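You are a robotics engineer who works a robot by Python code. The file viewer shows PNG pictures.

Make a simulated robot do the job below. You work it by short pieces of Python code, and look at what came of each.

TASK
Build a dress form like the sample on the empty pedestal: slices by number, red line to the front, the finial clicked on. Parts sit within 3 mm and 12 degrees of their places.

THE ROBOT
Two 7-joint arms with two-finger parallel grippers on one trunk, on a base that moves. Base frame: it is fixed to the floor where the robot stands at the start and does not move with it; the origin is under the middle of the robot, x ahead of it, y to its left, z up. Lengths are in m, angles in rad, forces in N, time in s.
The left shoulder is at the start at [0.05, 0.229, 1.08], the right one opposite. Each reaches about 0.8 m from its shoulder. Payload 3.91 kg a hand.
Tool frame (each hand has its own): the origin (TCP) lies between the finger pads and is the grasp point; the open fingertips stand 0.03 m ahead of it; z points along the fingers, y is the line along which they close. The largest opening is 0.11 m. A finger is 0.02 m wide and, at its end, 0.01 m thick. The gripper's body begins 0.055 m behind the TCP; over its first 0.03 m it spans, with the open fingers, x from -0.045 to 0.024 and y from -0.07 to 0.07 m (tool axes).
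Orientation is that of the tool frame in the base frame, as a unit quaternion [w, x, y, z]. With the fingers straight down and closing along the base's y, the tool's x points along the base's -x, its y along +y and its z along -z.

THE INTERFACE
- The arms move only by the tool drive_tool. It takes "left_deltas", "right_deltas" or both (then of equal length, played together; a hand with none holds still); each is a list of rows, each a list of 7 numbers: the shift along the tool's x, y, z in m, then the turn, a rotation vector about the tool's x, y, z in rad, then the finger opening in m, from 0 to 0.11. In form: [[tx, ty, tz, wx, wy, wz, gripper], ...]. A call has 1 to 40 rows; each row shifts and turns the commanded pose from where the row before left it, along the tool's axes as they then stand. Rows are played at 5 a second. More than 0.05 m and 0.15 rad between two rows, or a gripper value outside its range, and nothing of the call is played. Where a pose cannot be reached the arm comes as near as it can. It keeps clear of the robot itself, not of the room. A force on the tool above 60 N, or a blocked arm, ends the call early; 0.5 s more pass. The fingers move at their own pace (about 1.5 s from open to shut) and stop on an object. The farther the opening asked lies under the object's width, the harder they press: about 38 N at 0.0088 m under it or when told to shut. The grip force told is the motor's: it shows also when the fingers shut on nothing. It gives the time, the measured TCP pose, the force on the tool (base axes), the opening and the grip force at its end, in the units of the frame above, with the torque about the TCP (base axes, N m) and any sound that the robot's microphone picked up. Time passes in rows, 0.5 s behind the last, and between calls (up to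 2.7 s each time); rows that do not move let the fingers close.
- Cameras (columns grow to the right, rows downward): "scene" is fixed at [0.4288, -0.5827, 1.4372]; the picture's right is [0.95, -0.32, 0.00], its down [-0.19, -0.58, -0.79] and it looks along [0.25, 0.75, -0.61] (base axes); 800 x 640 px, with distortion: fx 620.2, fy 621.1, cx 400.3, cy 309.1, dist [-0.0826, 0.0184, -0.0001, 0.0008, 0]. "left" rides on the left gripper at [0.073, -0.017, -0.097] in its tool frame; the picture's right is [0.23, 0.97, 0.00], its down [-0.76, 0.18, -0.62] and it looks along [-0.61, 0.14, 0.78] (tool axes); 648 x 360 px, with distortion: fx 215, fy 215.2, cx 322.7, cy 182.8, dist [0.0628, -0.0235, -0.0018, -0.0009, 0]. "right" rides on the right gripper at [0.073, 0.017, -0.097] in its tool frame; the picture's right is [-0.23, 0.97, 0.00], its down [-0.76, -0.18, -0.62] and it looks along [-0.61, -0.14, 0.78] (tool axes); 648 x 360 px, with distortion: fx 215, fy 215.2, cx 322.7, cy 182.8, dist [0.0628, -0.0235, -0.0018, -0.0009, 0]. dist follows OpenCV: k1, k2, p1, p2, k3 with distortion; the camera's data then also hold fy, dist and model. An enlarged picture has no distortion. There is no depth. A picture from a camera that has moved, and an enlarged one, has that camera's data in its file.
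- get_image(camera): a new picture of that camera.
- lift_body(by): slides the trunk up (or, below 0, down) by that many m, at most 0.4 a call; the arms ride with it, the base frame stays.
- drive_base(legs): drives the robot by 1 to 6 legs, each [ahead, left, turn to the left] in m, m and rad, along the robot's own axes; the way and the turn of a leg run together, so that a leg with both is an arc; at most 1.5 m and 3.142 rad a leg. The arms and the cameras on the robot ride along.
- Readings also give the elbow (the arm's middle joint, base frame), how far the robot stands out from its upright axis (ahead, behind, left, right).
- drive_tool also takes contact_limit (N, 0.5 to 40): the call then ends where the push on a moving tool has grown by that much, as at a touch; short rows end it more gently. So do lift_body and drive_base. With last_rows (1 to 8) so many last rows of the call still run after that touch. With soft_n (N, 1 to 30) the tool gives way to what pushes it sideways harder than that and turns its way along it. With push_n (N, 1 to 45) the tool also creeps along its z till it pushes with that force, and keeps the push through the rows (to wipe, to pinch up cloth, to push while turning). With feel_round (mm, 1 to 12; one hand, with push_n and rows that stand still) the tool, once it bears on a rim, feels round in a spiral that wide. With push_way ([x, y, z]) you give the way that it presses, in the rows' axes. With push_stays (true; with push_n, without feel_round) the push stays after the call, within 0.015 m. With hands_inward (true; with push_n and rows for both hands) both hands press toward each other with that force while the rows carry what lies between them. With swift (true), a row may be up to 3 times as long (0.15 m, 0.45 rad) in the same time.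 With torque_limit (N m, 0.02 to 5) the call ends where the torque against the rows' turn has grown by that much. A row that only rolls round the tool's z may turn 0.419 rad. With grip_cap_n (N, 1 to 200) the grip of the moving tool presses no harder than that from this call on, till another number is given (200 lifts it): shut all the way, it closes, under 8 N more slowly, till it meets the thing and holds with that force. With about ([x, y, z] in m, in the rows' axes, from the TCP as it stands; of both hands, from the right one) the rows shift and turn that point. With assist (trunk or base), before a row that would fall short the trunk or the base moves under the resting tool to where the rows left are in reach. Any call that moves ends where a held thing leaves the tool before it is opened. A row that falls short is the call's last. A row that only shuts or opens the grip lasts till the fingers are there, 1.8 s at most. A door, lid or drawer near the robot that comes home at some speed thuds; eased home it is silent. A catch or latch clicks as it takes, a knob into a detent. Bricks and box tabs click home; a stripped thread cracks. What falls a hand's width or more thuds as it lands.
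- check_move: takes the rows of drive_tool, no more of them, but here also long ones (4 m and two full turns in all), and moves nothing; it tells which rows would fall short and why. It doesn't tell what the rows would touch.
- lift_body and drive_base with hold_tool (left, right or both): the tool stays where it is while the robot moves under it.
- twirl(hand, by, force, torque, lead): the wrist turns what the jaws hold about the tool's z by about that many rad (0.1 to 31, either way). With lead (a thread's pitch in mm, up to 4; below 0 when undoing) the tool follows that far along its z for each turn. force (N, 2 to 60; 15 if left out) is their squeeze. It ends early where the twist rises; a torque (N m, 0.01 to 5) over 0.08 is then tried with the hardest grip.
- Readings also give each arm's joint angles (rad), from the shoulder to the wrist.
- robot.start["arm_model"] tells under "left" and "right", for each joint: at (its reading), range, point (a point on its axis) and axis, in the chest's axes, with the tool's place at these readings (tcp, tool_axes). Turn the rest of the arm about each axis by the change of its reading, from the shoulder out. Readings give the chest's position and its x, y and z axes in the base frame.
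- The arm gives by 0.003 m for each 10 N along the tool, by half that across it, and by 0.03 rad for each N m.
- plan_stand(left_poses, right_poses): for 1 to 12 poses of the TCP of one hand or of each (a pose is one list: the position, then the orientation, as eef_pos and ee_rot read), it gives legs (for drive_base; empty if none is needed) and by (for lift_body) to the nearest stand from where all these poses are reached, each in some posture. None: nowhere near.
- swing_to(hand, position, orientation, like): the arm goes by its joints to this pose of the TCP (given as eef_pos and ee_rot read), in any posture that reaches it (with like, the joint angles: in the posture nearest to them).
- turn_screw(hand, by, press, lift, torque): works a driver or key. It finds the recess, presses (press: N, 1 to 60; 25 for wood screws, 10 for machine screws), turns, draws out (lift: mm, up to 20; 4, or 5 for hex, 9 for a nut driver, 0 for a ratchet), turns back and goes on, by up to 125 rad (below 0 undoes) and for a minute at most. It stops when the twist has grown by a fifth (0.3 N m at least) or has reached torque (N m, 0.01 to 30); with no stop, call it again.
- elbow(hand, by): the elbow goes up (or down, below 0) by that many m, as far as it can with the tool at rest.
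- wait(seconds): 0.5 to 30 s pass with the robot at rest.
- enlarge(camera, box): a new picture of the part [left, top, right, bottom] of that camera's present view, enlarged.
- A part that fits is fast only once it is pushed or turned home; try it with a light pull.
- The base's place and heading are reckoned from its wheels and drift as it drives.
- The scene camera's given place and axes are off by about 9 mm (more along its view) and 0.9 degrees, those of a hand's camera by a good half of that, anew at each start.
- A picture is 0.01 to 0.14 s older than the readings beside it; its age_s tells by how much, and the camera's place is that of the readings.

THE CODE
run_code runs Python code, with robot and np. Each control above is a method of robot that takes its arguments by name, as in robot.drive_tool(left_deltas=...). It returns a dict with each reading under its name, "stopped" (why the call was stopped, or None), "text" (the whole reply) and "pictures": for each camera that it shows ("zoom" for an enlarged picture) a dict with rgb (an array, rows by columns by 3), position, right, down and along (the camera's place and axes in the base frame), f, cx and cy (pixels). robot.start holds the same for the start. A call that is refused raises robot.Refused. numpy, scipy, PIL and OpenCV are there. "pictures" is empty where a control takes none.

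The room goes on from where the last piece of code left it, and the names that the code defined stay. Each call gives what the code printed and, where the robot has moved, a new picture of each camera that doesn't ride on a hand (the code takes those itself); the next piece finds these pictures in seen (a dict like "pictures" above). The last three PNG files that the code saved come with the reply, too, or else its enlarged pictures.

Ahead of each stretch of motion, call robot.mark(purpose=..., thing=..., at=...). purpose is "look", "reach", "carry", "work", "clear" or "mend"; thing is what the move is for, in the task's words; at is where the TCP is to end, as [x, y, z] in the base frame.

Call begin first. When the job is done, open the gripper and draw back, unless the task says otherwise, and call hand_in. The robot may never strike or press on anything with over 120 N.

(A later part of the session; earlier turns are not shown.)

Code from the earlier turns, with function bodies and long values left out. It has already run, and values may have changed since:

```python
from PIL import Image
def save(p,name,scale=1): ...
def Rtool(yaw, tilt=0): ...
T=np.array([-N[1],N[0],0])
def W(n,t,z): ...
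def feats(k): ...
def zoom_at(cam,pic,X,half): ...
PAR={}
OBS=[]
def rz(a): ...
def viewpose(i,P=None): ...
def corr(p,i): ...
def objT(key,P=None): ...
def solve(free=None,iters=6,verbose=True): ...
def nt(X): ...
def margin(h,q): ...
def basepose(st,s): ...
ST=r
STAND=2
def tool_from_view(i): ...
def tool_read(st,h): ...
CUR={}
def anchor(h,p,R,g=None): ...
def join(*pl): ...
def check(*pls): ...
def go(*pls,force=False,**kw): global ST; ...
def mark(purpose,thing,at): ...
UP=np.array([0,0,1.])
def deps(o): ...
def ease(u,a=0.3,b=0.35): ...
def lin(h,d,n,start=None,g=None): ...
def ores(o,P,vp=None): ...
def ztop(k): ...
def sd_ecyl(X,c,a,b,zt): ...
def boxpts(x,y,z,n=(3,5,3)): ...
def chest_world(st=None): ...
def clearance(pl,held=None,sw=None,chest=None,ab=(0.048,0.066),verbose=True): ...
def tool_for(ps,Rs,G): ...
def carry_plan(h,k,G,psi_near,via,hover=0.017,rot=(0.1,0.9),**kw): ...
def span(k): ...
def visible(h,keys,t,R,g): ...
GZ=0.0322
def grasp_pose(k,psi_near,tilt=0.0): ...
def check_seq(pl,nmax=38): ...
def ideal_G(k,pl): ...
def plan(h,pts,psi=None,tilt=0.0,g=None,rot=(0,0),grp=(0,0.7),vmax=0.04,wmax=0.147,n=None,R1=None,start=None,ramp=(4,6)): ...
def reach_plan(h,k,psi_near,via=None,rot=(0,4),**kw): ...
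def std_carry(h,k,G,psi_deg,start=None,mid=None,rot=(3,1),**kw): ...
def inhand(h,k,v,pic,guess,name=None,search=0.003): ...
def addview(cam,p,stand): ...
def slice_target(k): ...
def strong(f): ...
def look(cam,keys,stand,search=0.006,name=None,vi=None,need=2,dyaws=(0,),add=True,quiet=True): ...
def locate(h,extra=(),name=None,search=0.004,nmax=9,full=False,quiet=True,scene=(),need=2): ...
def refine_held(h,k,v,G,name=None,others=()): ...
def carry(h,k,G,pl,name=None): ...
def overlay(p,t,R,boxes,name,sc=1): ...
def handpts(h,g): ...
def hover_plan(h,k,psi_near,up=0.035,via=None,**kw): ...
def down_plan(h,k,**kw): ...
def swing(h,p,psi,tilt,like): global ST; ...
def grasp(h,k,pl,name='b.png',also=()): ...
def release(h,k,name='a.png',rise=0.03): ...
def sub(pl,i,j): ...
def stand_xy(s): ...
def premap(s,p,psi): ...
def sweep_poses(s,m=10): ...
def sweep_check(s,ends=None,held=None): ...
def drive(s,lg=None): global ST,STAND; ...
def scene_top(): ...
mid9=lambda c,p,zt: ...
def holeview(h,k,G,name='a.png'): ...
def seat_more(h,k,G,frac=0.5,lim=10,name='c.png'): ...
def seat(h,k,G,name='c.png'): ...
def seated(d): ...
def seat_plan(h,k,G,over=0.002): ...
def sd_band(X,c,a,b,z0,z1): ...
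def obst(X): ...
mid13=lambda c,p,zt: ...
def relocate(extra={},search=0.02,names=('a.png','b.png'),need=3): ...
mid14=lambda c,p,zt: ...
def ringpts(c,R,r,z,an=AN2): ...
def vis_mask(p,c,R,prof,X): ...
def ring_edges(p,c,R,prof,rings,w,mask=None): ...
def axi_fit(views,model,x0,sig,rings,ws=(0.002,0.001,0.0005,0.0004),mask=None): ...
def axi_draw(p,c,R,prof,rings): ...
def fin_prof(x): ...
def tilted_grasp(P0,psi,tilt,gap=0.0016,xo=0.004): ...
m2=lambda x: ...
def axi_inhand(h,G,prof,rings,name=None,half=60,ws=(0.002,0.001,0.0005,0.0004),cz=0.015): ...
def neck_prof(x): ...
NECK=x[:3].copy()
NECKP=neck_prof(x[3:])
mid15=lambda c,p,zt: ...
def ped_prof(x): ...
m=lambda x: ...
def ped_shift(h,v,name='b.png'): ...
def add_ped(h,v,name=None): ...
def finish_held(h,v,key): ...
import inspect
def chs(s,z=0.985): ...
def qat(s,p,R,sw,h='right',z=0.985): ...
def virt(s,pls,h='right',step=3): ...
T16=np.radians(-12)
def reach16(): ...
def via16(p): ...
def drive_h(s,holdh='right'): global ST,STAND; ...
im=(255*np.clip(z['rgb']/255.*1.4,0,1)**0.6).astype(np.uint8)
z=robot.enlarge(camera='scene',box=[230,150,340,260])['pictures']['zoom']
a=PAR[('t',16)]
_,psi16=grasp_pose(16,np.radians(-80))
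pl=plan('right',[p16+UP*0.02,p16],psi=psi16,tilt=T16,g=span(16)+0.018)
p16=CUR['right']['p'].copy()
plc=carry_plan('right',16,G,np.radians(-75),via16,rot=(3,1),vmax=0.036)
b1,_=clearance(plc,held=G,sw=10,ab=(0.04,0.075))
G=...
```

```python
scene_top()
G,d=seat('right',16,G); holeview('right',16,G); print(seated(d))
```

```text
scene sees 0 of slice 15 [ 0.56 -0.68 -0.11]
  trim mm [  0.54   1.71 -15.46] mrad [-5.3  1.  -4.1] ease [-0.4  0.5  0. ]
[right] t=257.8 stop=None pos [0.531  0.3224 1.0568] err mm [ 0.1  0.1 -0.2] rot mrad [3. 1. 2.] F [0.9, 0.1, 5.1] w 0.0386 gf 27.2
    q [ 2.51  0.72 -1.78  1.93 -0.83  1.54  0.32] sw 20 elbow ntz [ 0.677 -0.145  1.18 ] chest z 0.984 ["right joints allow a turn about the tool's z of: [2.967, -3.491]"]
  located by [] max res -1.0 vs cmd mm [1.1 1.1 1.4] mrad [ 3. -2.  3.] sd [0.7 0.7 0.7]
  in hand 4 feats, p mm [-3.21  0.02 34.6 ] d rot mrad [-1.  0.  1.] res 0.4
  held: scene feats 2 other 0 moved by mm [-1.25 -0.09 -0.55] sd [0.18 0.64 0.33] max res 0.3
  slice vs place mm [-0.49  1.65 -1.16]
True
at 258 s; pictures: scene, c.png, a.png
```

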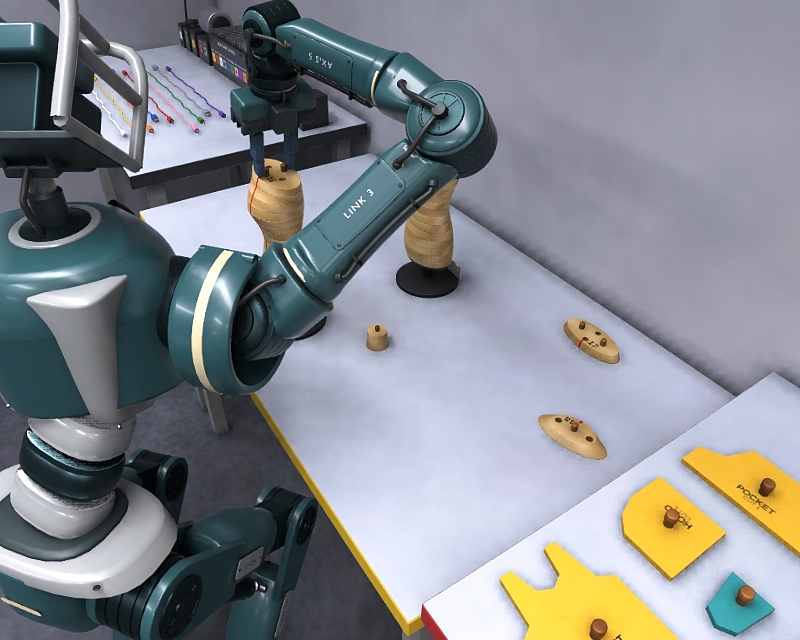

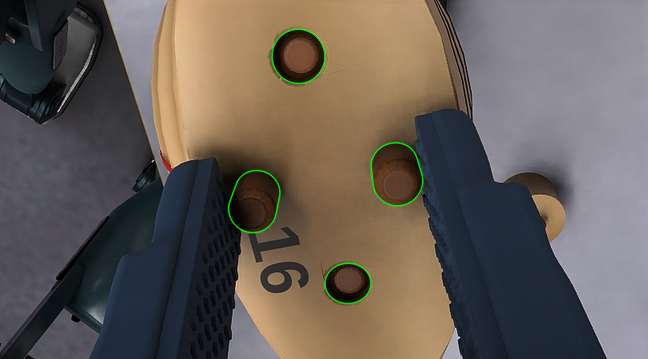

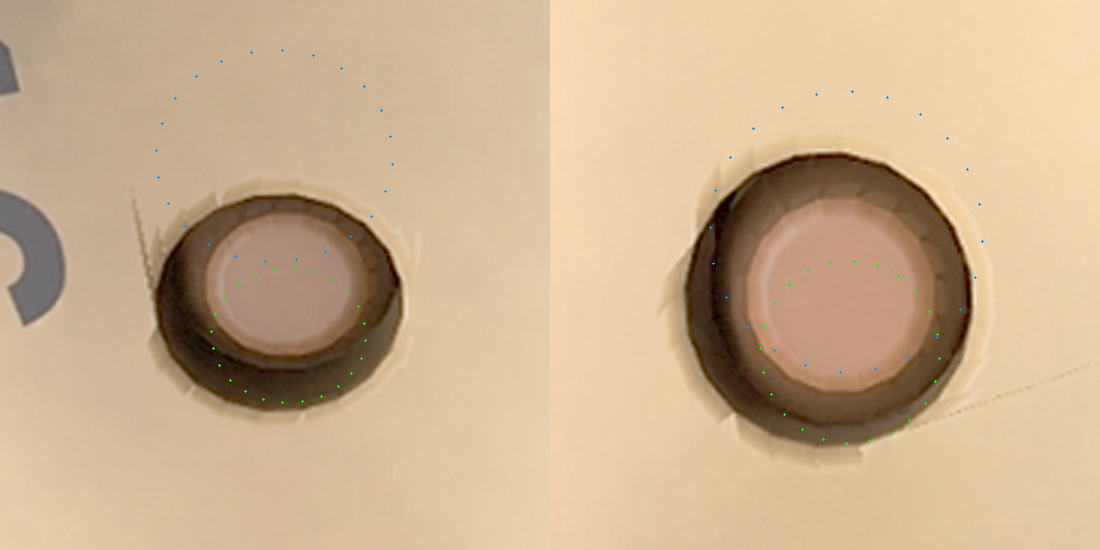

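```python
v,pic=release('right',16,rise=0.04)
a=PAR[('t',17)]; print(nt(a[:3]),np.degrees(a[3]))
for psi in [-168,12]:
    _,ps=grasp_pose(17,np.radians(psi))
    for tl in [0,10,20]:
        p,R=tilted_grasp(a[:3],ps,np.radians(tl if psi>0 else -tl),0.0015,0.003)
        pl=dict(h='right',rows=np.array([[0]*6+[0.08]]),P=[p],Rs=[R]); print(psi,tl,end=' '); clearance(pl,sw=15)
        Ro,to=objT(('t',17)); Gx=(R.T@(to-p),R.T@Ro); pp,RR=tool_for(*slice_target(17),Gx)
        print('      place',end=' '); clearance(dict(h='right',rows=np.array([[0]*6+[0.06]]),P=[pp+UP*0.03],Rs=[RR]),sw=20)
```

```text
[right] t=259.8 stop=None pos [0.5318 0.3221 1.0965] err mm [ 1.1 -1.2 -1.5] rot mrad [-1.  3. -0.] F [0.4, 0.2, 0.5] w 0.0538 gf 0.1
    q [ 2.54  0.69 -1.73  1.82 -0.79  1.63  0.29] sw 19 elbow ntz [ 0.668 -0.139  1.189] chest z 0.984 ["right joints allow a turn about the tool's z of: [2.967, -3.491]"]
  located by [('s', np.int64(4)), ('scene', np.int64(3))] max res 0.4 vs cmd mm [-0.5 -2.5 -0.7] mrad [-2.  3.  1.] sd [0.35 0.49 0.44]
  slice 16 on stack: mm [-0.42 -0.8  -0.11] deg 0.1
[[ 1.007  -0.1497  0.7546]] -167.9385757803639
-168 0   rows 1 clear: {'hand-wall': (-0.001, 0)} joint margins [1.12 1.36 0.49 0.85 1.52 0.56 2.62]
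      place   rows 1 clear: {'hand-stack': (0.034, 0)} joint margins [0.51 0.96 0.89 0.84 2.09 0.16 1.12]
-168 10   rows 1 clear: {'hand-wall': (0.018, 0)} joint margins [0.88 1.25 0.26 1.12 1.41 0.75 2.47]
      place   rows 1 clear: {'hand-stack': (0.034, 0)} joint margins [0.54 0.93 0.99 0.79 1.94 0.09 1.04]
-168 20   rows 1 clear: {} joint margins [ 0.5   1.17 -0.12  1.14  1.24  0.91  2.3 ]
      place   rows 1 clear: {'hand-stack': (0.033, 0)} joint margins [0.59 0.88 1.09 0.72 1.8  0.01 0.95]
12 0   rows 1 clear: {} joint margins [1.12 1.36 0.49 0.85 1.52 0.56 0.24]
      place   rows 1 clear: {'hand-stack': (0.034, 0)} joint margins [0.51 0.96 0.89 0.84 2.09 0.16 1.74]
12 10   rows 1 clear: {} joint margins [0.88 1.25 0.26 1.12 1.41 0.75 0.39]
      place   rows 1 clear: {'hand-stack': (0.034, 0)} joint margins [0.54 0.93 0.99 0.79 1.94 0.09 1.82]
12 20   rows 1 clear: {} joint margins [ 0.5   1.17 -0.12  1.14  1.24  0.91  0.56]
      place   rows 1 clear: {'hand-stack': (0.033, 0)} joint margins [0.59 0.88 1.09 0.72 1.8  0.01 1.91]
at 260 s; pictures: scene, a.png
```

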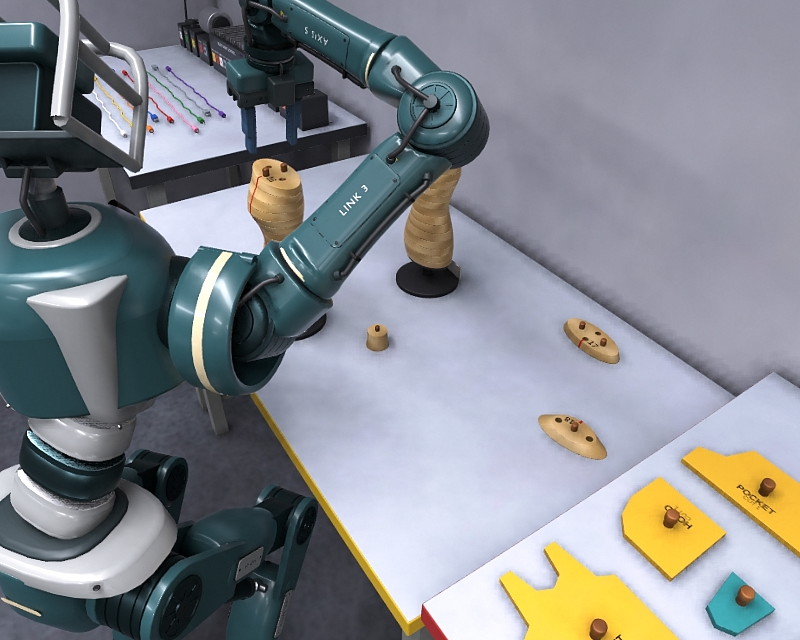

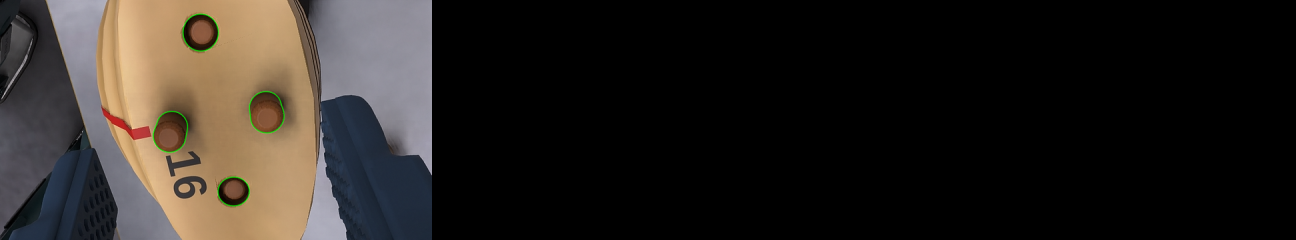

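```python
plr=hover_plan('right',17,12,up=0.035,via=lambda e:[W(0.68,0.10,1.09),W(0.83,-0.02,0.99),W(0.97,-0.125,0.88)],rot=(1,2))
for sw in [0,20]: clearance(plr,sw=sw)
pd=down_plan('right',17,start=plr['end']); Gi=ideal_G(17,pd)
def via17(c): return lambda p:[c+UP*0.035,W(0.96,-0.12,0.88),W(0.82,-0.02,0.99),W(0.69,0.09,p[2]+0.012),p+UP*0.016]
plc=carry_plan('right',17,Gi,np.radians(15),via17(pd['end']['p']),start=pd['end'],rot=(3,1))
for sw in [0,20]: clearance(plc,held=Gi,sw=sw,ab=(0.035,0.08))
print(check(plr)); print(check_seq(join(plr,pd,plc)))
```

```text
rows 20 clear: {'hand-stack': (0.027, 3)} joint margins [0.35 1.07 0.29 0.69 1.31 0.16 0.25]
  rows 20 clear: {'hand-stack': (0.027, 3)} joint margins [ 0.    1.09 -0.27  0.69  1.63  0.37  0.23]
  rows 21 clear: {'hand-stack': (0.023, 21), 'held-stack': (0.005, 21)} joint margins [ 0.34  0.95  0.24  0.76  1.29 -0.04  0.25]
  rows 21 clear: {'hand-stack': (0.023, 21), 'held-stack': (0.005, 21)} joint margins [-0.    0.97 -0.31  0.76  1.6   0.16  0.23]
every row is in reach
every row is in reach
at 260 s; pictures: scene
```

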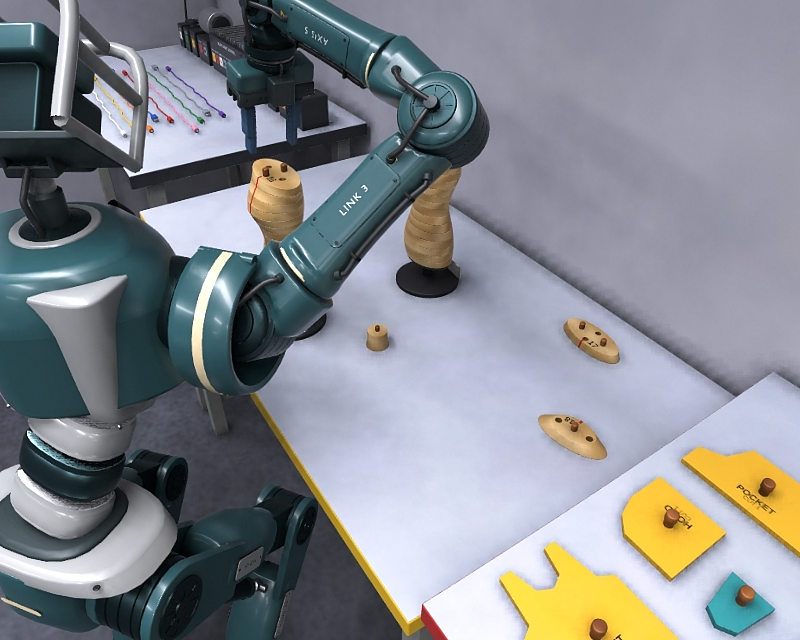

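```python
mark('reach','slice 17',pd['end']['p'])
r=go(plr)
v,pic=locate('right',name='a.png',search=0.006,full=True)
```

```text
[right] t=264.1 stop=None pos [1.012  0.1078 0.821 ] err mm [-0.3 -1.  -0.8] rot mrad [-6. -1. -8.] F [-0.1, -0.4, 0.0] w 0.0802 gf 0.0
    q [ 1.88  1.22 -1.96  0.88 -1.43  1.56 -2.75] sw 8 elbow ntz [ 0.717 -0.231  1.012] chest z 0.983 ["right joints allow a turn about the tool's z of: [5.76, -0.175]"]
  located by [(17, np.int64(4))] max res 0.5 vs cmd mm [-0.7 -0.9  1.4] mrad [-6. -1. -3.] sd [0.49 0.35 0.43]
at 264 s; pictures: scene, a.png
```

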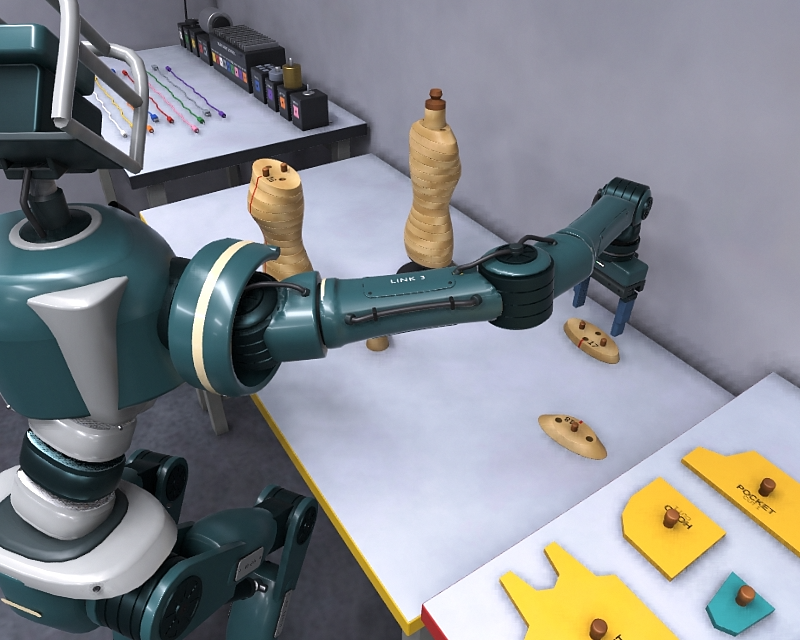

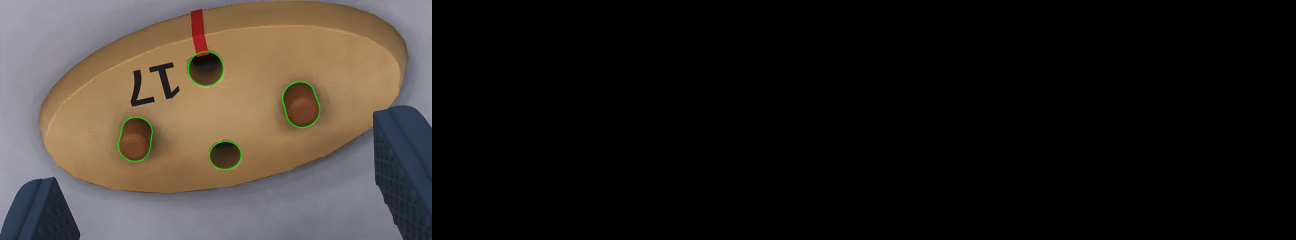

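```python
scene_top()
G=grasp('right',17,down_plan('right',17))
plc=carry_plan('right',17,G,np.radians(15),via17(CUR['right']['p'].copy()),rot=(3,1),vmax=0.037)
b1,_=clearance(plc,held=G,sw=10,ab=(0.035,0.08)); t=check(plc); print(t)
if abs(G[0][2]-0.033)<0.003 and abs(G[0][0])<0.004 and 'short' not in t:
    G=carry('right',17,G,plc,'b.png'); holeview('right',17,G)
```

```text
scene sees 3 of slice 16 [-0.42 -0.87 -0.13]
[right] t=266.6 stop=None pos [1.0135 0.1102 0.7854] err mm [ 1.3  1.4 -1.4] rot mrad [ 4.  2. -5.] F [0.2, -0.2, -0.4] w 0.0608 gf 26.3
    q [ 1.78  1.22 -1.96  0.87 -1.39  1.47 -2.76] sw 12 elbow ntz [ 0.719 -0.23   1.002] chest z 0.983 ["right joints allow a turn about the tool's z of: [5.76, -0.175]"]
  located by [] max res -1.0 vs cmd mm [-0.3 -1.1 -0.7] mrad [ 5.  5. -4.] sd [0.7 0.7 0.7]
  in hand 4 feats, p mm [ 0.2  -0.1  32.22] d rot mrad [-1. -3.  9.] res 0.5
  rows 22 clear: {'hand-stack': (0.021, 22), 'held-stack': (0.005, 22)} joint margins [ 0.11  0.98 -0.1   0.76  1.45  0.07  0.25]
every row is in reach
[right] t=271.4 stop=None pos [0.5296 0.326  1.0846] err mm [-0.5  0.6 -3.1] rot mrad [ 0. -1.  1.] F [0.1, 1.0, -0.6] w 0.0608 gf 26.6
    q [ 2.5   0.57 -1.77  1.72 -0.75  1.77 -1.29] sw 24 elbow ntz [ 0.665 -0.102  1.2  ] chest z 0.984 ["right joints allow a turn about the tool's z of: [4.712, -1.92]"]
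  located by [] max res -1.0 vs cmd mm [-2.4  0.2 -2.5] mrad [ 0. -0.  1.] sd [0.7 0.7 0.7]
  in hand 4 feats, p mm [ 0.28 -0.07 32.02] d rot mrad [0. 3. 0.] res 0.3
  held: scene feats 2 other 0 moved by mm [0.2  0.1  0.39] sd [0.17 0.66 0.31] max res 0.3
at 271 s; pictures: scene, b.png, a.png
```

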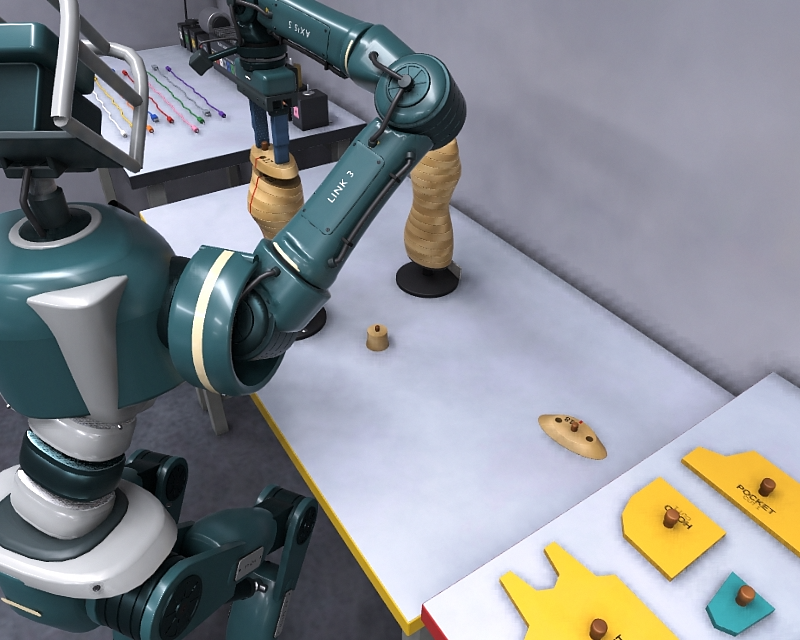

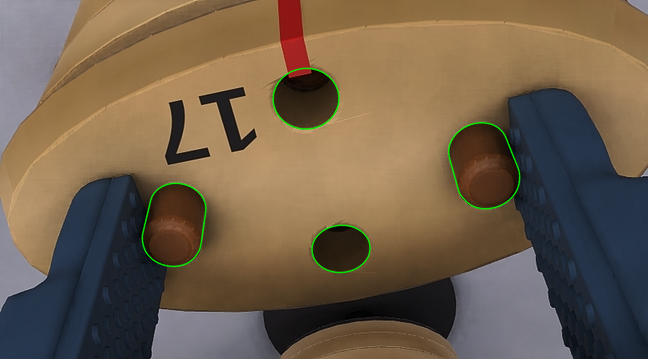

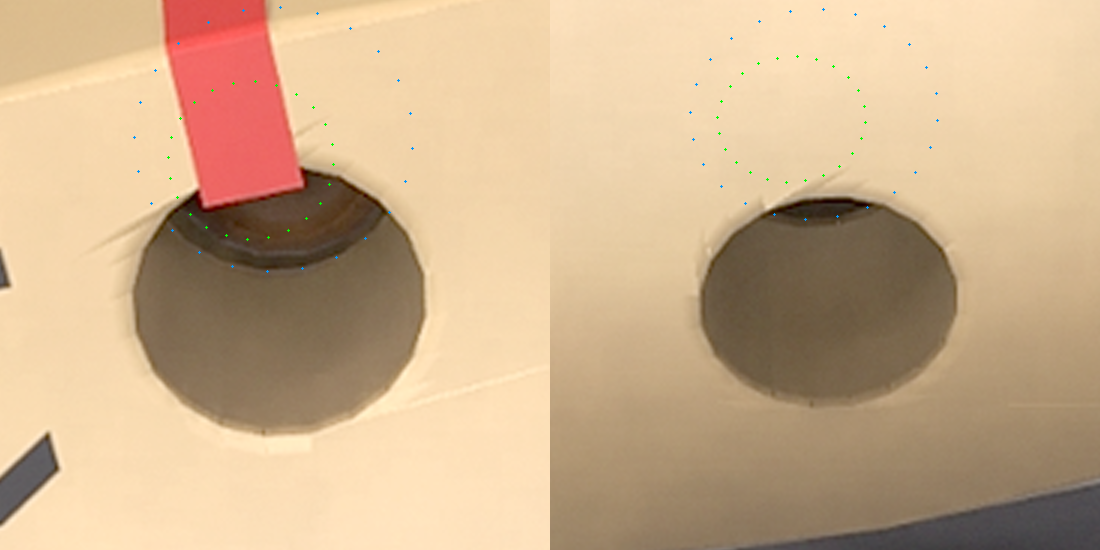

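```python
key=[k for k in PAR if k[0]=='x' and k[1]==17][-1]; v=key[2]
c=CUR['right']; print('before',np.round((c['p']+c['R']@G[0]-slice_target(17)[0])*1e3,2))
add_ped('right',v,'b.png'); G=finish_held('right',v,key)
c=CUR['right']; print('after',np.round((c['p']+c['R']@G[0]-slice_target(17)[0])*1e3,2))
holeview('right',17,G)
im=np.array(Image.open('a.png'))[120:330,100:450].astype(float); im=np.clip((im-25)*3.5,0,255).astype(np.uint8); save(im,'c.png',3)
```

```text
before [-2.3   0.35 15.06]
  pedestal seen shifted by mm [-0.39  0.78] n 60 median px 0.23
  hand moved by [ 0.06 -0.53  0.14] sd [0.15 0.34 0.22]
after [-2.29 -0.2  15.29]
at 271 s; pictures: b.png, a.png, c.png
```

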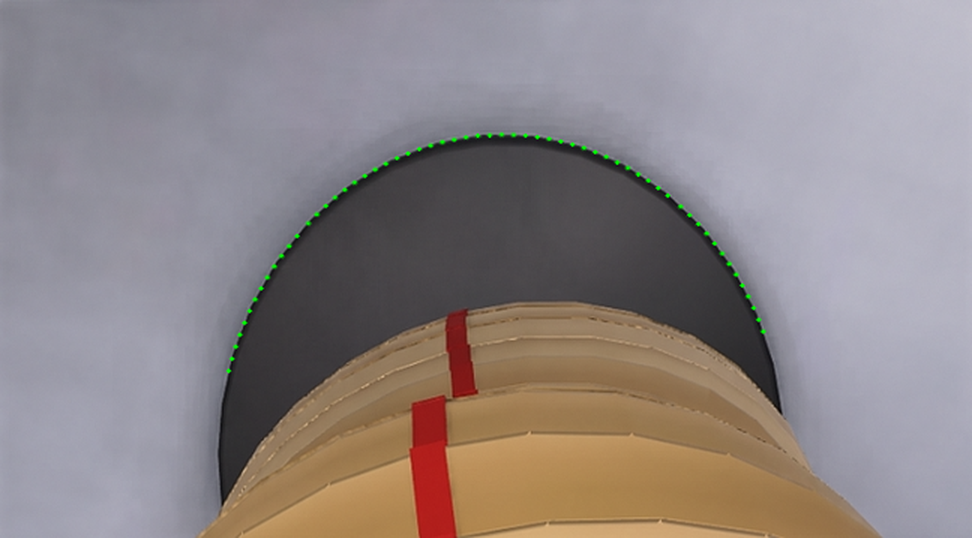

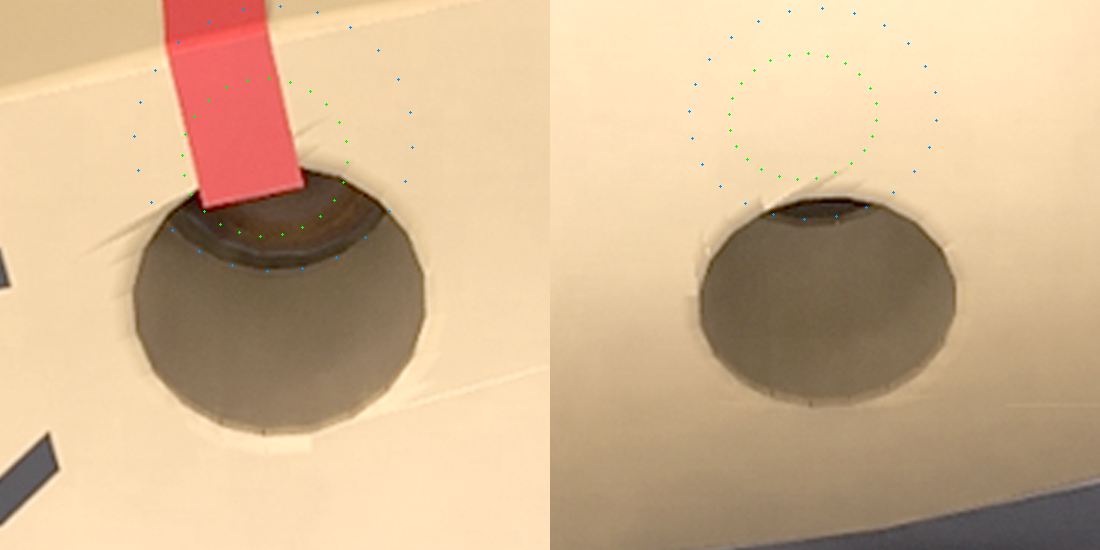

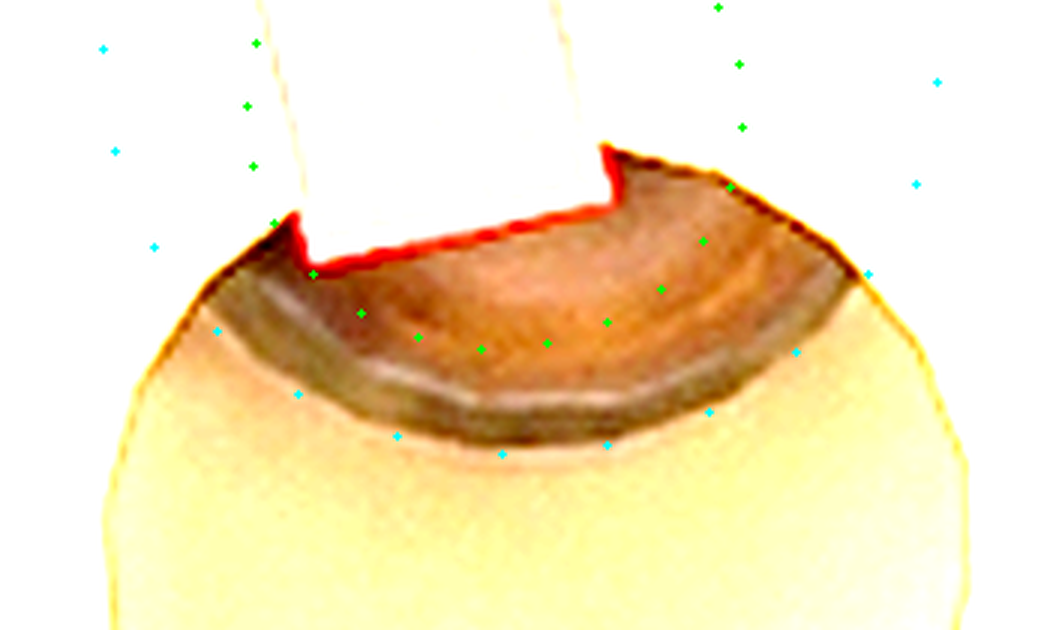

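```python
CUR['right']['p']=CUR['right']['p']-T*0.0005
G,d=seat('right',17,G); holeview('right',17,G); print(seated(d))
```

```text
trim mm [  2.06   0.68 -15.29] mrad [ 0.2 -3.1 -1.9] ease [0.4 0.7 0. ]
[right] t=274.0 stop=None pos [0.5317 0.3266 1.0693] err mm [1.2 0.4 0.9] rot mrad [ 1. -5. -2.] F [0.3, -0.3, 4.2] w 0.0608 gf 26.5
    q [ 2.48  0.58 -1.77  1.77 -0.78  1.74 -1.28] sw 24 elbow ntz [ 0.67  -0.1    1.193] chest z 0.984 ["right joints allow a turn about the tool's z of: [4.712, -1.92]"]
  located by [] max res -1.0 vs cmd mm [1.  0.4 2. ] mrad [ 0. -3. -1.] sd [0.7 0.7 0.7]
  in hand 4 feats, p mm [ 0.32 -0.06 31.99] d rot mrad [1. 2. 1.] res 0.2
  held: scene feats 2 other 0 moved by mm [-1.24 -0.08 -0.36] sd [0.17 0.66 0.32] max res 0.6
  slice vs place mm [ 0.32  1.08 -0.44]
True
at 274 s; pictures: scene, c.png, a.png
```

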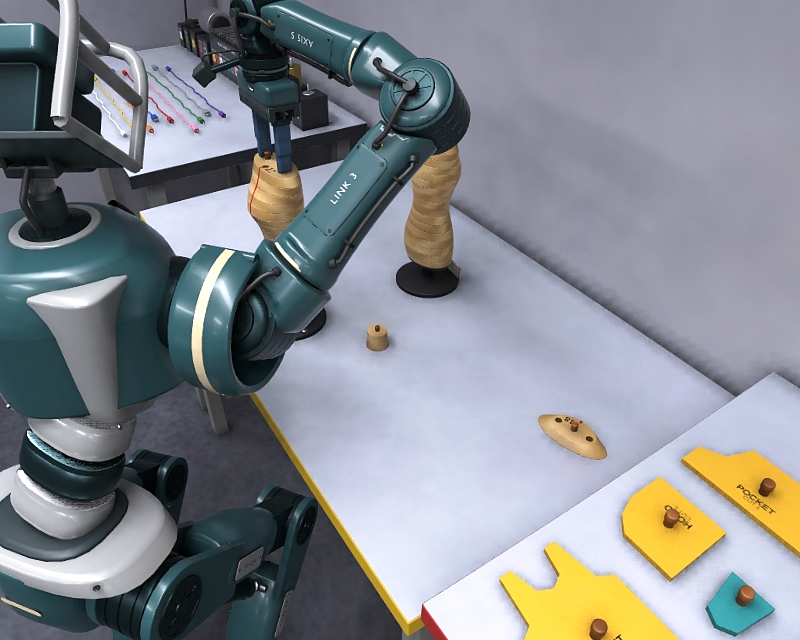

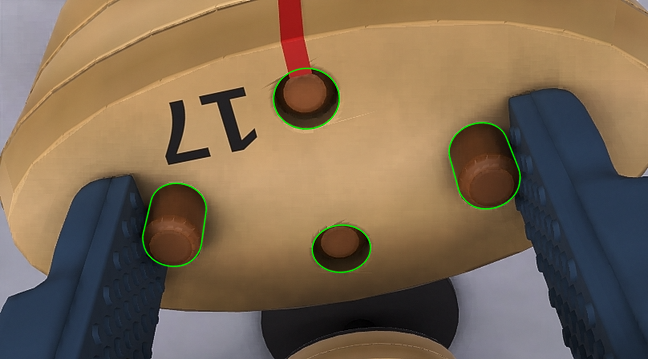

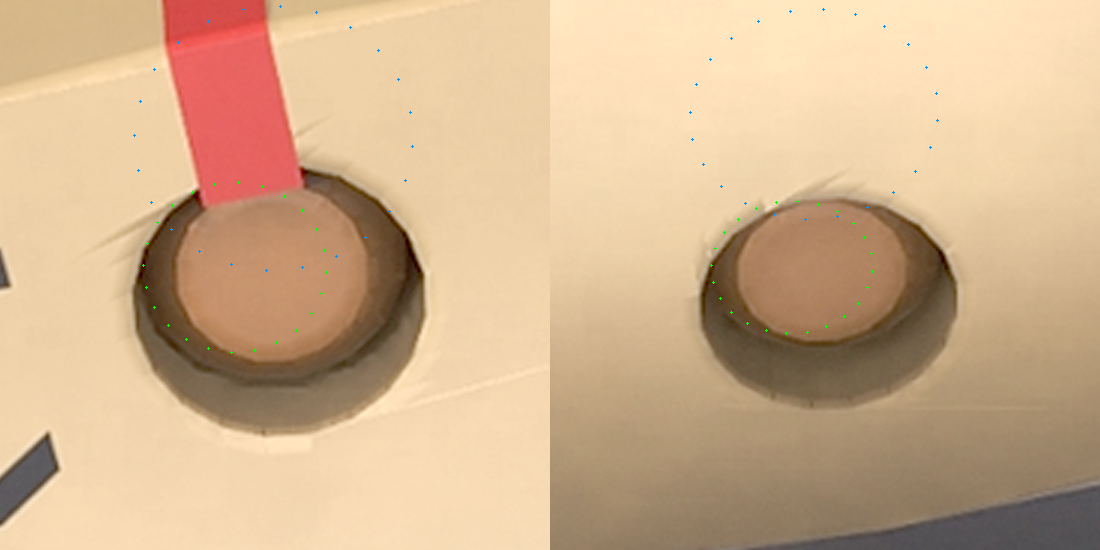

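```python
v,pic=release('right',17,rise=0.035)
a=PAR[('t',18)]; print(nt(a[:3]),np.degrees(a[3]),feats(18),span(18))
P0=PAR[('t',0)][:2]
def mg(s,p,R,h='right',sws=(0,15,30,45)):
    out=[]
    for sw in sws:
        q=qat(s,p,R,sw,h); out.append('--' if q is None else '%.2f(j%d)'%(margin(h,q).min(),margin(h,q).argmin()+1))
    return ' '.join(out)
for s in [(0.256,0.05,40),(0.25,0.05,15),(0.24,0.05,0),(0.22,0.08,10),(0.25,0.0,20),(0.27,0.08,0)]:
    print(s)
    print('  18 pick ',mg(s,a[:3]+UP*0.032,Rtool(np.radians(-130))))
    print('  18 place',mg(s,np.r_[P0,ztop(18)+0.06],Rtool(np.radians(37))))
    print('  neck pick',mg(s,NECK+UP*0.04,Rtool(np.radians(0))))
    print('  neck place',mg(s,np.r_[P0,ztop(18)+0.065],Rtool(np.radians(15))))
    print('  finial',mg(s,np.r_[P0,ztop(18)+0.03+0.06],Rtool(np.radians(-15),np.radians(14)),'left'))
```

```text
[right] t=276.0 stop=None pos [0.5321 0.3268 1.1028] err mm [ 1.7  0.3 -2.2] rot mrad [ 3.  1. -2.] F [-0.6, -0.1, -0.6] w 0.0758 gf 0.0
    q [ 2.5   0.56 -1.74  1.66 -0.75  1.82 -1.31] sw 23 elbow ntz [ 0.661 -0.101  1.203] chest z 0.984 ["right joints allow a turn about the tool's z of: [4.712, -1.745]"]
  located by [('s', np.int64(4)), ('scene', 0)] max res 0.7 vs cmd mm [ 1.3 -0.7 -2. ] mrad [ 1. -1.  2.] sd [0.66 0.56 0.51]
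  slice 17 on stack: mm [ 0.26  0.1  -0.08] deg 0.0
[[ 0.825  -0.2867  0.7546]] 27.749370201333495 [('hole', array([0.   , 0.026, 0.   ])), ('hole', array([ 0.   , -0.026,  0.   ])), ('peg', array([0., 0., 0.]))] 0.01
(0.256, 0.05, 40)
  18 pick  -0.39(j1) -0.84(j1) -1.25(j1) -1.59(j1)
  18 place -0.06(j6) 0.09(j6) 0.22(j6) 0.17(j1)
  neck pick 0.21(j4) 0.19(j3) -0.20(j3) -0.39(j3)
  neck place -0.07(j6) 0.07(j6) 0.20(j6) 0.17(j1)
  finial 0.11(j6) 0.24(j6) 0.35(j6) 0.32(j5)
(0.25, 0.05, 15)
  18 pick  0.45(j6) 0.38(j3) -0.06(j3) -0.35(j3)
  18 place -0.08(j6) 0.05(j6) 0.17(j6) 0.27(j6)
  neck pick 0.46(j6) 0.62(j4) 0.40(j3) 0.16(j3)
  neck place -0.09(j6) 0.04(j6) 0.16(j6) 0.25(j6)
  finial 0.08(j6) 0.24(j6) 0.38(j6) 0.24(j1)
(0.24, 0.05, 0)
  18 pick  0.45(j6) 0.58(j6) 0.34(j3) 0.05(j3)
  18 place -0.09(j6) 0.01(j6) 0.11(j6) 0.14(j2)
  neck pick 0.46(j6) 0.65(j6) 0.52(j3) 0.31(j3)
  neck place -0.10(j6) 0.00(j6) 0.09(j6) 0.13(j2)
  finial 0.07(j6) 0.23(j6) 0.21(j1) 0.02(j1)
(0.22, 0.08, 10)
  18 pick  0.45(j6) 0.58(j3) 0.20(j3) -0.12(j3)
  18 place -0.08(j6) 0.05(j6) 0.16(j6) 0.25(j6)
  neck pick 0.46(j6) 0.66(j6) 0.41(j3) 0.17(j3)
  neck place -0.09(j6) 0.03(j6) 0.15(j6) 0.24(j6)
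  finial 0.08(j6) 0.23(j6) 0.37(j6) 0.27(j1)
(0.25, 0.0, 20)
  18 pick  0.45(j6) 0.25(j3) -0.19(j3) -0.45(j3)
  18 place -0.08(j6) 0.04(j6) 0.15(j6) 0.24(j6)
  neck pick 0.46(j6) 0.65(j4) 0.41(j3) 0.18(j3)
  neck place -0.09(j6) 0.03(j6) 0.13(j6) 0.22(j6)
  finial 0.11(j6) 0.26(j6) 0.39(j6) 0.23(j1)
(0.27, 0.08, 0)
  18 pick  0.45(j6) 0.60(j6) 0.27(j3) -0.02(j3)
  18 place -0.08(j6) 0.04(j6) 0.16(j6) 0.25(j6)
  neck pick 0.46(j6) 0.66(j6) 0.50(j3) 0.29(j3)
  neck place -0.09(j6) 0.03(j6) 0.14(j6) 0.24(j6)
  finial 0.04(j6) 0.20(j6) 0.26(j1) 0.05(j1)
at 276 s; pictures: scene, a.png
```

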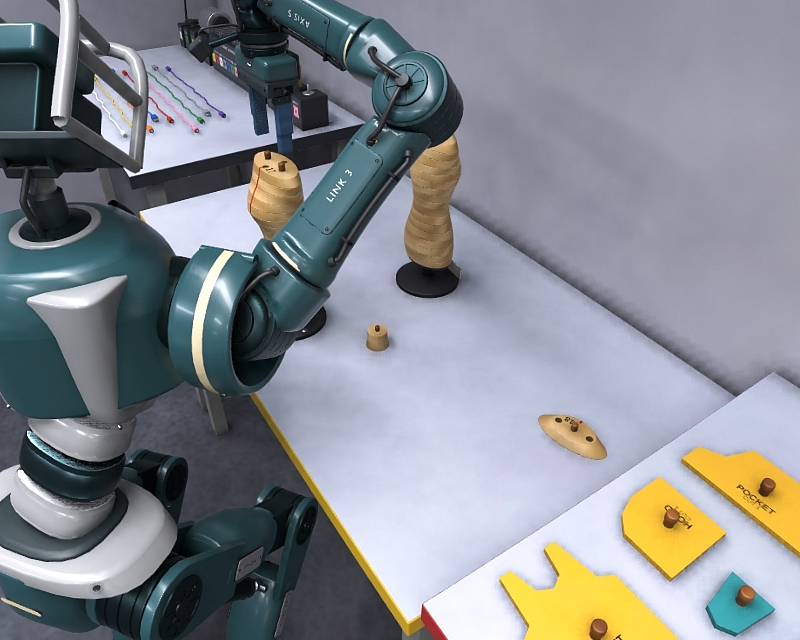

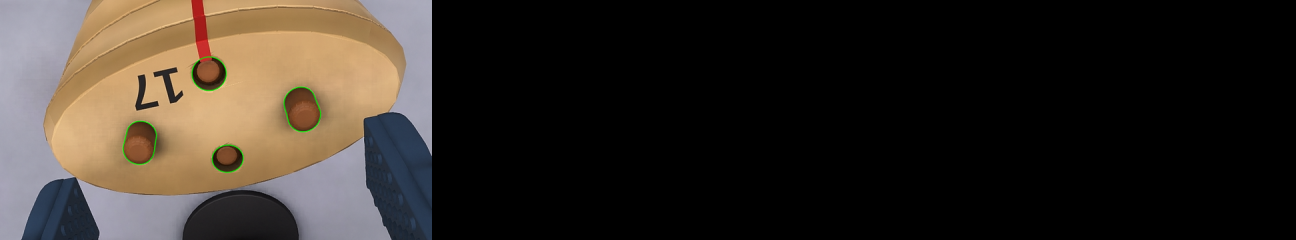

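```python
def after(s,h):
    b=basepose(ST,STAND); e=stand_xy(s); D=rz(e[2]-b[2]); c=dict(CUR[h]); c['p']=D@(c['p']-np.r_[b[:2],0])+np.r_[e[:2],0]; c['R']=D@c['R']; c['psi']+=e[2]-b[2]; return c
def virt2(s,pls,h='right',step=3):
    b=basepose(ST,STAND); x=stand_xy(s); D=rz(b[2]-x[2]); P=[CUR[h]['p']];Rs=[CUR[h]['R']]; ends=[]
    for pl in pls:
        for i in list(range(step,len(pl['P'])-1,step))+[len(pl['P'])-1]: P.append(D@(pl['P'][i]-np.r_[x[:2],0])+np.r_[b[:2],0]); Rs.append(D@pl['Rs'][i])
        ends.append(len(P)-1)
    print('  ends at rows',ends,check_seq(dict(h=h,P=P,Rs=Rs),nmax=40))
S8=(0.22,0.08,10); sweep_check(S8)
c0=after(S8,'right'); PS18=np.radians(-135); a=PAR[('t',18)]; p18=a[:3]+UP*GZ
def reach18(c): return plan('right',[np.r_[c['p'][:2]*0.65+p18[:2]*0.35,c['p'][2]-0.04],np.r_[c['p'][:2]*0.08+p18[:2]*0.92,0.90],p18+UP*0.035],psi=PS18,g=0.032,start=c,rot=(0,2))
plr=reach18(c0); pd=plan('right',[p18],g=0.032,start=plr['end']); Gi=ideal_G(18,pd)
def via18(c): return lambda p:[c+UP*0.04,W(0.80,-0.22,0.92),W(0.72,-0.06,1.05),W(0.64,0.09,p[2]+0.022),p+UP*0.016]
plc=carry_plan('right',18,Gi,np.radians(32),via18(p18),start=pd['end'],rot=(3,1))
for sw in [10,30]: clearance(plr,sw=sw,chest=chs(S8)); clearance(plc,held=Gi,sw=sw,chest=chs(S8),ab=(0.03,0.075))
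print(np.degrees(plc['end']['psi'])); virt2(S8,[plr,pd,plc])
```

```text
base path n,t,deg [(np.float64(0.256), np.float64(0.049), 40), (np.float64(0.248), np.float64(0.053), 34), (np.float64(0.24), np.float64(0.059), 28), (np.float64(0.233), np.float64(0.065), 22), (np.float64(0.226), np.float64(0.072), 16), (np.float64(0.22), np.float64(0.08), 10)]
  sweep left ends at [0.58  0.674 0.93 ] {}
  sweep right ends at [0.581 0.024 1.103] {'hand-stack': 0.022}
  rows 19 clear: {} joint margins [0.59 0.96 0.51 0.82 1.47 0.06 1.82]
  rows 27 clear: {'hand-stack': (0.021, 27), 'held-stack': (0.005, 27)} joint margins [0.72 0.45 0.58 1.07 1.43 0.   1.05]
  rows 19 clear: {} joint margins [0.28 0.93 0.02 0.82 1.77 0.24 1.63]
  rows 27 clear: {'hand-stack': (0.021, 27), 'held-stack': (0.005, 27)} joint margins [0.46 0.46 0.1  1.07 1.74 0.16 0.93]
32.286471280338404
  ends at rows [7, 9, 18] every row is in reach
at 276 s; pictures: scene
```

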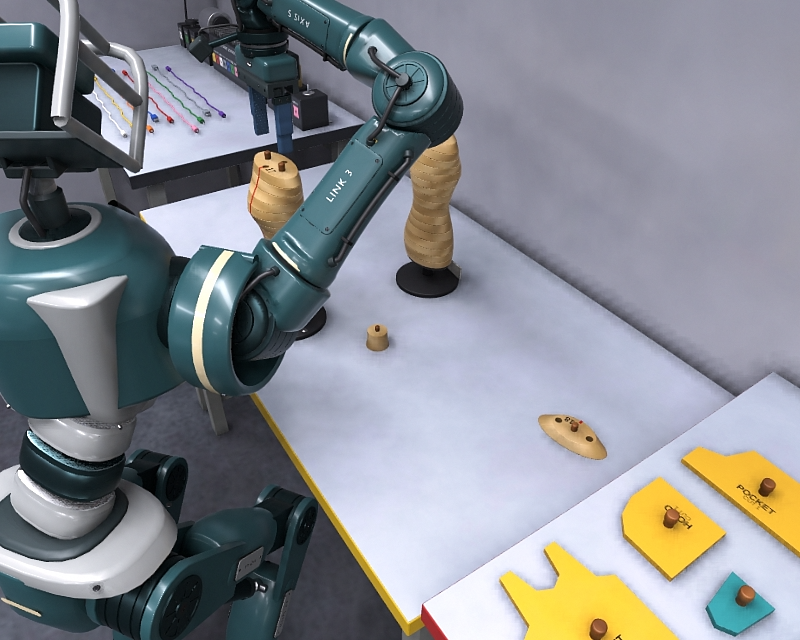

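```python
mark('reach','slice 18',p18)
r=drive(S8)
relocate(search=0.03,need=2)
pic=robot.get_image(camera='right')['pictures']['right']; save(pic['rgb'],'c.png',1.5)
```

```text
drive [-0.02   0.044 -0.526] stop None []
  right []
  left []
  stand [-13.2   7.2  34. ] +- [12. 12. 25.]
  base n,t,deg 0.219 0.080 10.8
at 278 s; pictures: scene, c.png
```

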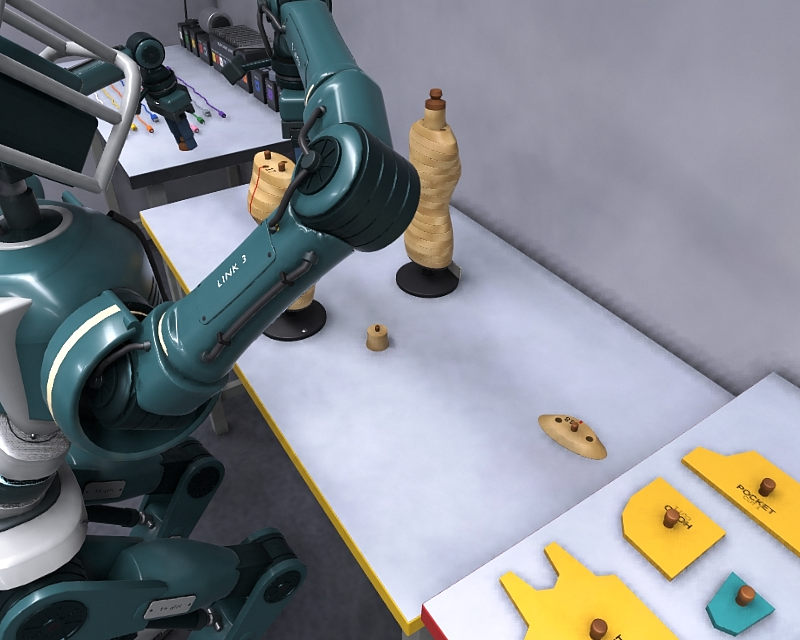

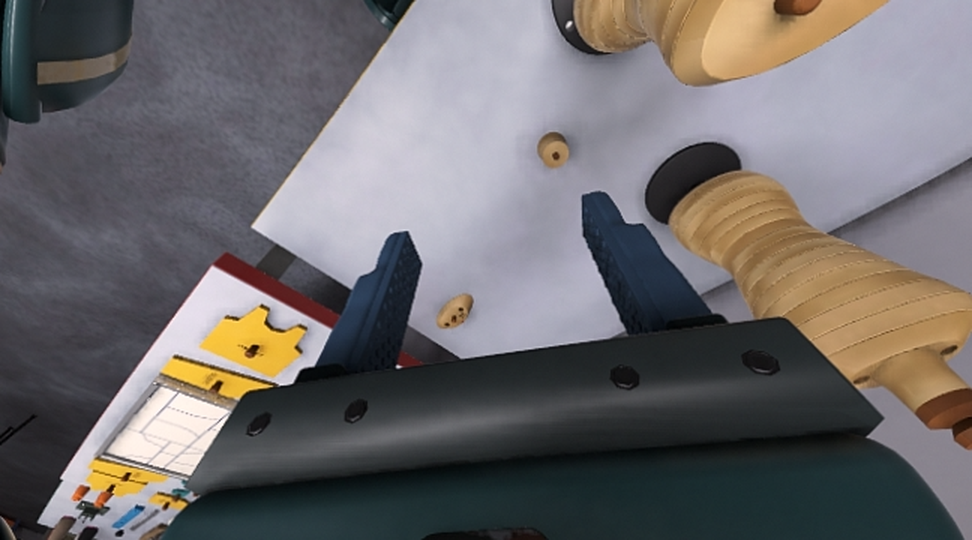

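```python
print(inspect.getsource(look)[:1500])
def neck_obs(h,v,pic,name=None,ws=(0.006,0.003,0.0015,0.001),half=30,sig=0.001):
    pc=corr(pic,v); p=corr(zoom_at(h,pc,NECK+UP*0.02,half),v)
    m=lambda y:(NECK+np.r_[y,0],np.eye(3),NECKP)
    y=axi_fit([p],m,[0,0],np.array([0.02,0.02]),[0,2,3],ws=ws); print('  neck seen shifted mm',np.round(y*1e3,2))
    if name: save(axi_draw(p,*m(y),[0,2,3]),name,1.2)
    pos,R=viewpose(v); X=NECK+np.r_[y,0]+UP*0.022; c=(X-pos)@R; Ro,to=objT(('t',0))
    return dict(v=v,key=('t',0),loc=np.array([Ro.T@(NECK+UP*0.022-to)]),n=(c[:2]/c[2])[None],sig=sig)
v,pic,got=look('right',[],STAND)
o=neck_obs('right',v,pic,'a.png')
```

```text
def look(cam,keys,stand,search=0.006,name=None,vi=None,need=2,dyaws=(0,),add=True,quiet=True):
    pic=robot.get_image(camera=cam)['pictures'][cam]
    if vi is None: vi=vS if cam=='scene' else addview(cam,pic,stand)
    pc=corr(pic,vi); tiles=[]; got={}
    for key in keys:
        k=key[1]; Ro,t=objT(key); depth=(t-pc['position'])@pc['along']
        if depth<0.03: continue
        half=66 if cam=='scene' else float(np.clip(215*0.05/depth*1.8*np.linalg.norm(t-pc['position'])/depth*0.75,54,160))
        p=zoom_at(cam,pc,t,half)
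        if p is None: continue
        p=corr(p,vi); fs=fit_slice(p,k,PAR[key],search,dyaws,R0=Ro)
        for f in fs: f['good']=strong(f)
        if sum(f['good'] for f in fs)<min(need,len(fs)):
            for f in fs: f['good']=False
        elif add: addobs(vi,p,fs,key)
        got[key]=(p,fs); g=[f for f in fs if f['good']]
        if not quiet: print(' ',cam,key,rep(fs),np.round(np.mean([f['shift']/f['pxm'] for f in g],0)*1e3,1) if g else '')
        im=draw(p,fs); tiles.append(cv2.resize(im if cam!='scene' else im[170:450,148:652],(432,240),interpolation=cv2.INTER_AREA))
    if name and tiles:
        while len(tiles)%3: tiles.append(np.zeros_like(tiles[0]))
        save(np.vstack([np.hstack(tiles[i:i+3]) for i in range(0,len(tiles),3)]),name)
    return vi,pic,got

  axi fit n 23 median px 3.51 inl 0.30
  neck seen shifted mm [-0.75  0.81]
at 278 s; pictures: a.png
```

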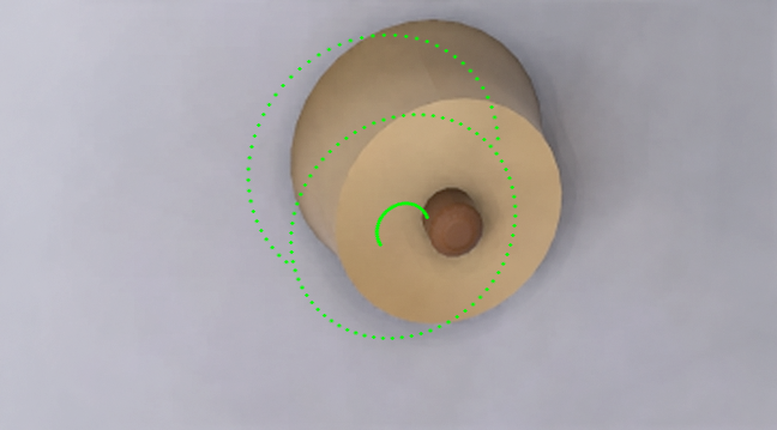

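```python
def neck_obs(h,v,pic,name=None,ws=(0.002,0.001,0.0006),half=30,sig=0.001,y0=(0,0)):
    pc=corr(pic,v); p=corr(zoom_at(h,pc,NECK+UP*0.02,half),v)
    m=lambda y:(NECK+np.r_[y,0],np.eye(3),NECKP)
    y=axi_fit([p],m,y0,np.array([0.02,0.02]),[0,2,3],ws=ws); print('  neck seen shifted mm',np.round(y*1e3,2))
    if name: save(axi_draw(p,*m(y),[0,2,3]),name,1.2)
    pos,R=viewpose(v); X=NECK+np.r_[y,0]+UP*0.022; c=(X-pos)@R; Ro,to=objT(('t',0))
    return dict(v=v,key=('t',0),loc=np.array([Ro.T@(NECK+UP*0.022-to)]),n=(c[:2]/c[2])[None],sig=sig)
pc=corr(pic,v); y0=np.array([-0.00075,0.00081])+(pc['right']*0.007-pc['down']*0.0024)[:2]
o=neck_obs('right',v,pic,'a.png',y0=y0)
```

```text
axi fit n 156 median px 0.13 inl 0.99
  neck seen shifted mm [0.17 7.73]
at 278 s; pictures: a.png
```

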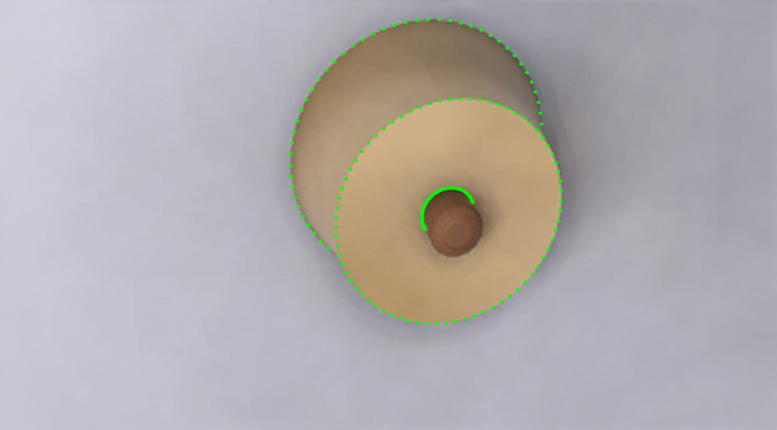

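```python
OBS.append(o); SD=solve(free=[('stand',STAND),('view',v)],verbose=False); print(np.round(PAR[('stand',STAND)]*1e3,1),np.round(SD[('stand',STAND)]*1e3,1))
anchor('right',*tool_from_view(v)); anchor('left',*tool_read(ST,'left'))
plr=reach18(CUR['right']); clearance(plr); print(check(plr))
mark('reach','slice 18',p18); r=go(plr)
v,pic=locate('right',name='a.png',search=0.012,full=True); save(pic['rgb'],'b.png',1.5)
print(np.round(PAR[('stand',STAND)]*1e3,1))
```

```text
[-12.9   0.1  29.6] [ 2.6  3.5 23.4]
  rows 20 clear: {} joint margins [0.38 0.95 0.18 0.83 1.66 0.18 1.69]
every row is in reach
[right] t=282.4 stop=None pos [ 0.8695 -0.0717  0.8213] err mm [-1.1 -2.1 -0.5] rot mrad [-5.  2. -4.] F [0.9, 0.4, -0.2] w 0.0316 gf 0.1
    q [ 1.95  0.96 -2.13  1.13 -1.27  1.44 -0.26] sw 18 elbow ntz [ 0.532 -0.352  1.044] chest z 0.984 ["right joints allow a turn about the tool's z of: [3.316, -2.618]"]
  located by [(18, np.int64(3))] max res 0.9 vs cmd mm [-2.8 -3.3 -0.2] mrad [ -3.   1. -10.] sd [0.57 0.56 0.52]
[-11.3   1.8  22. ]
at 282 s; pictures: scene, a.png, b.png
```

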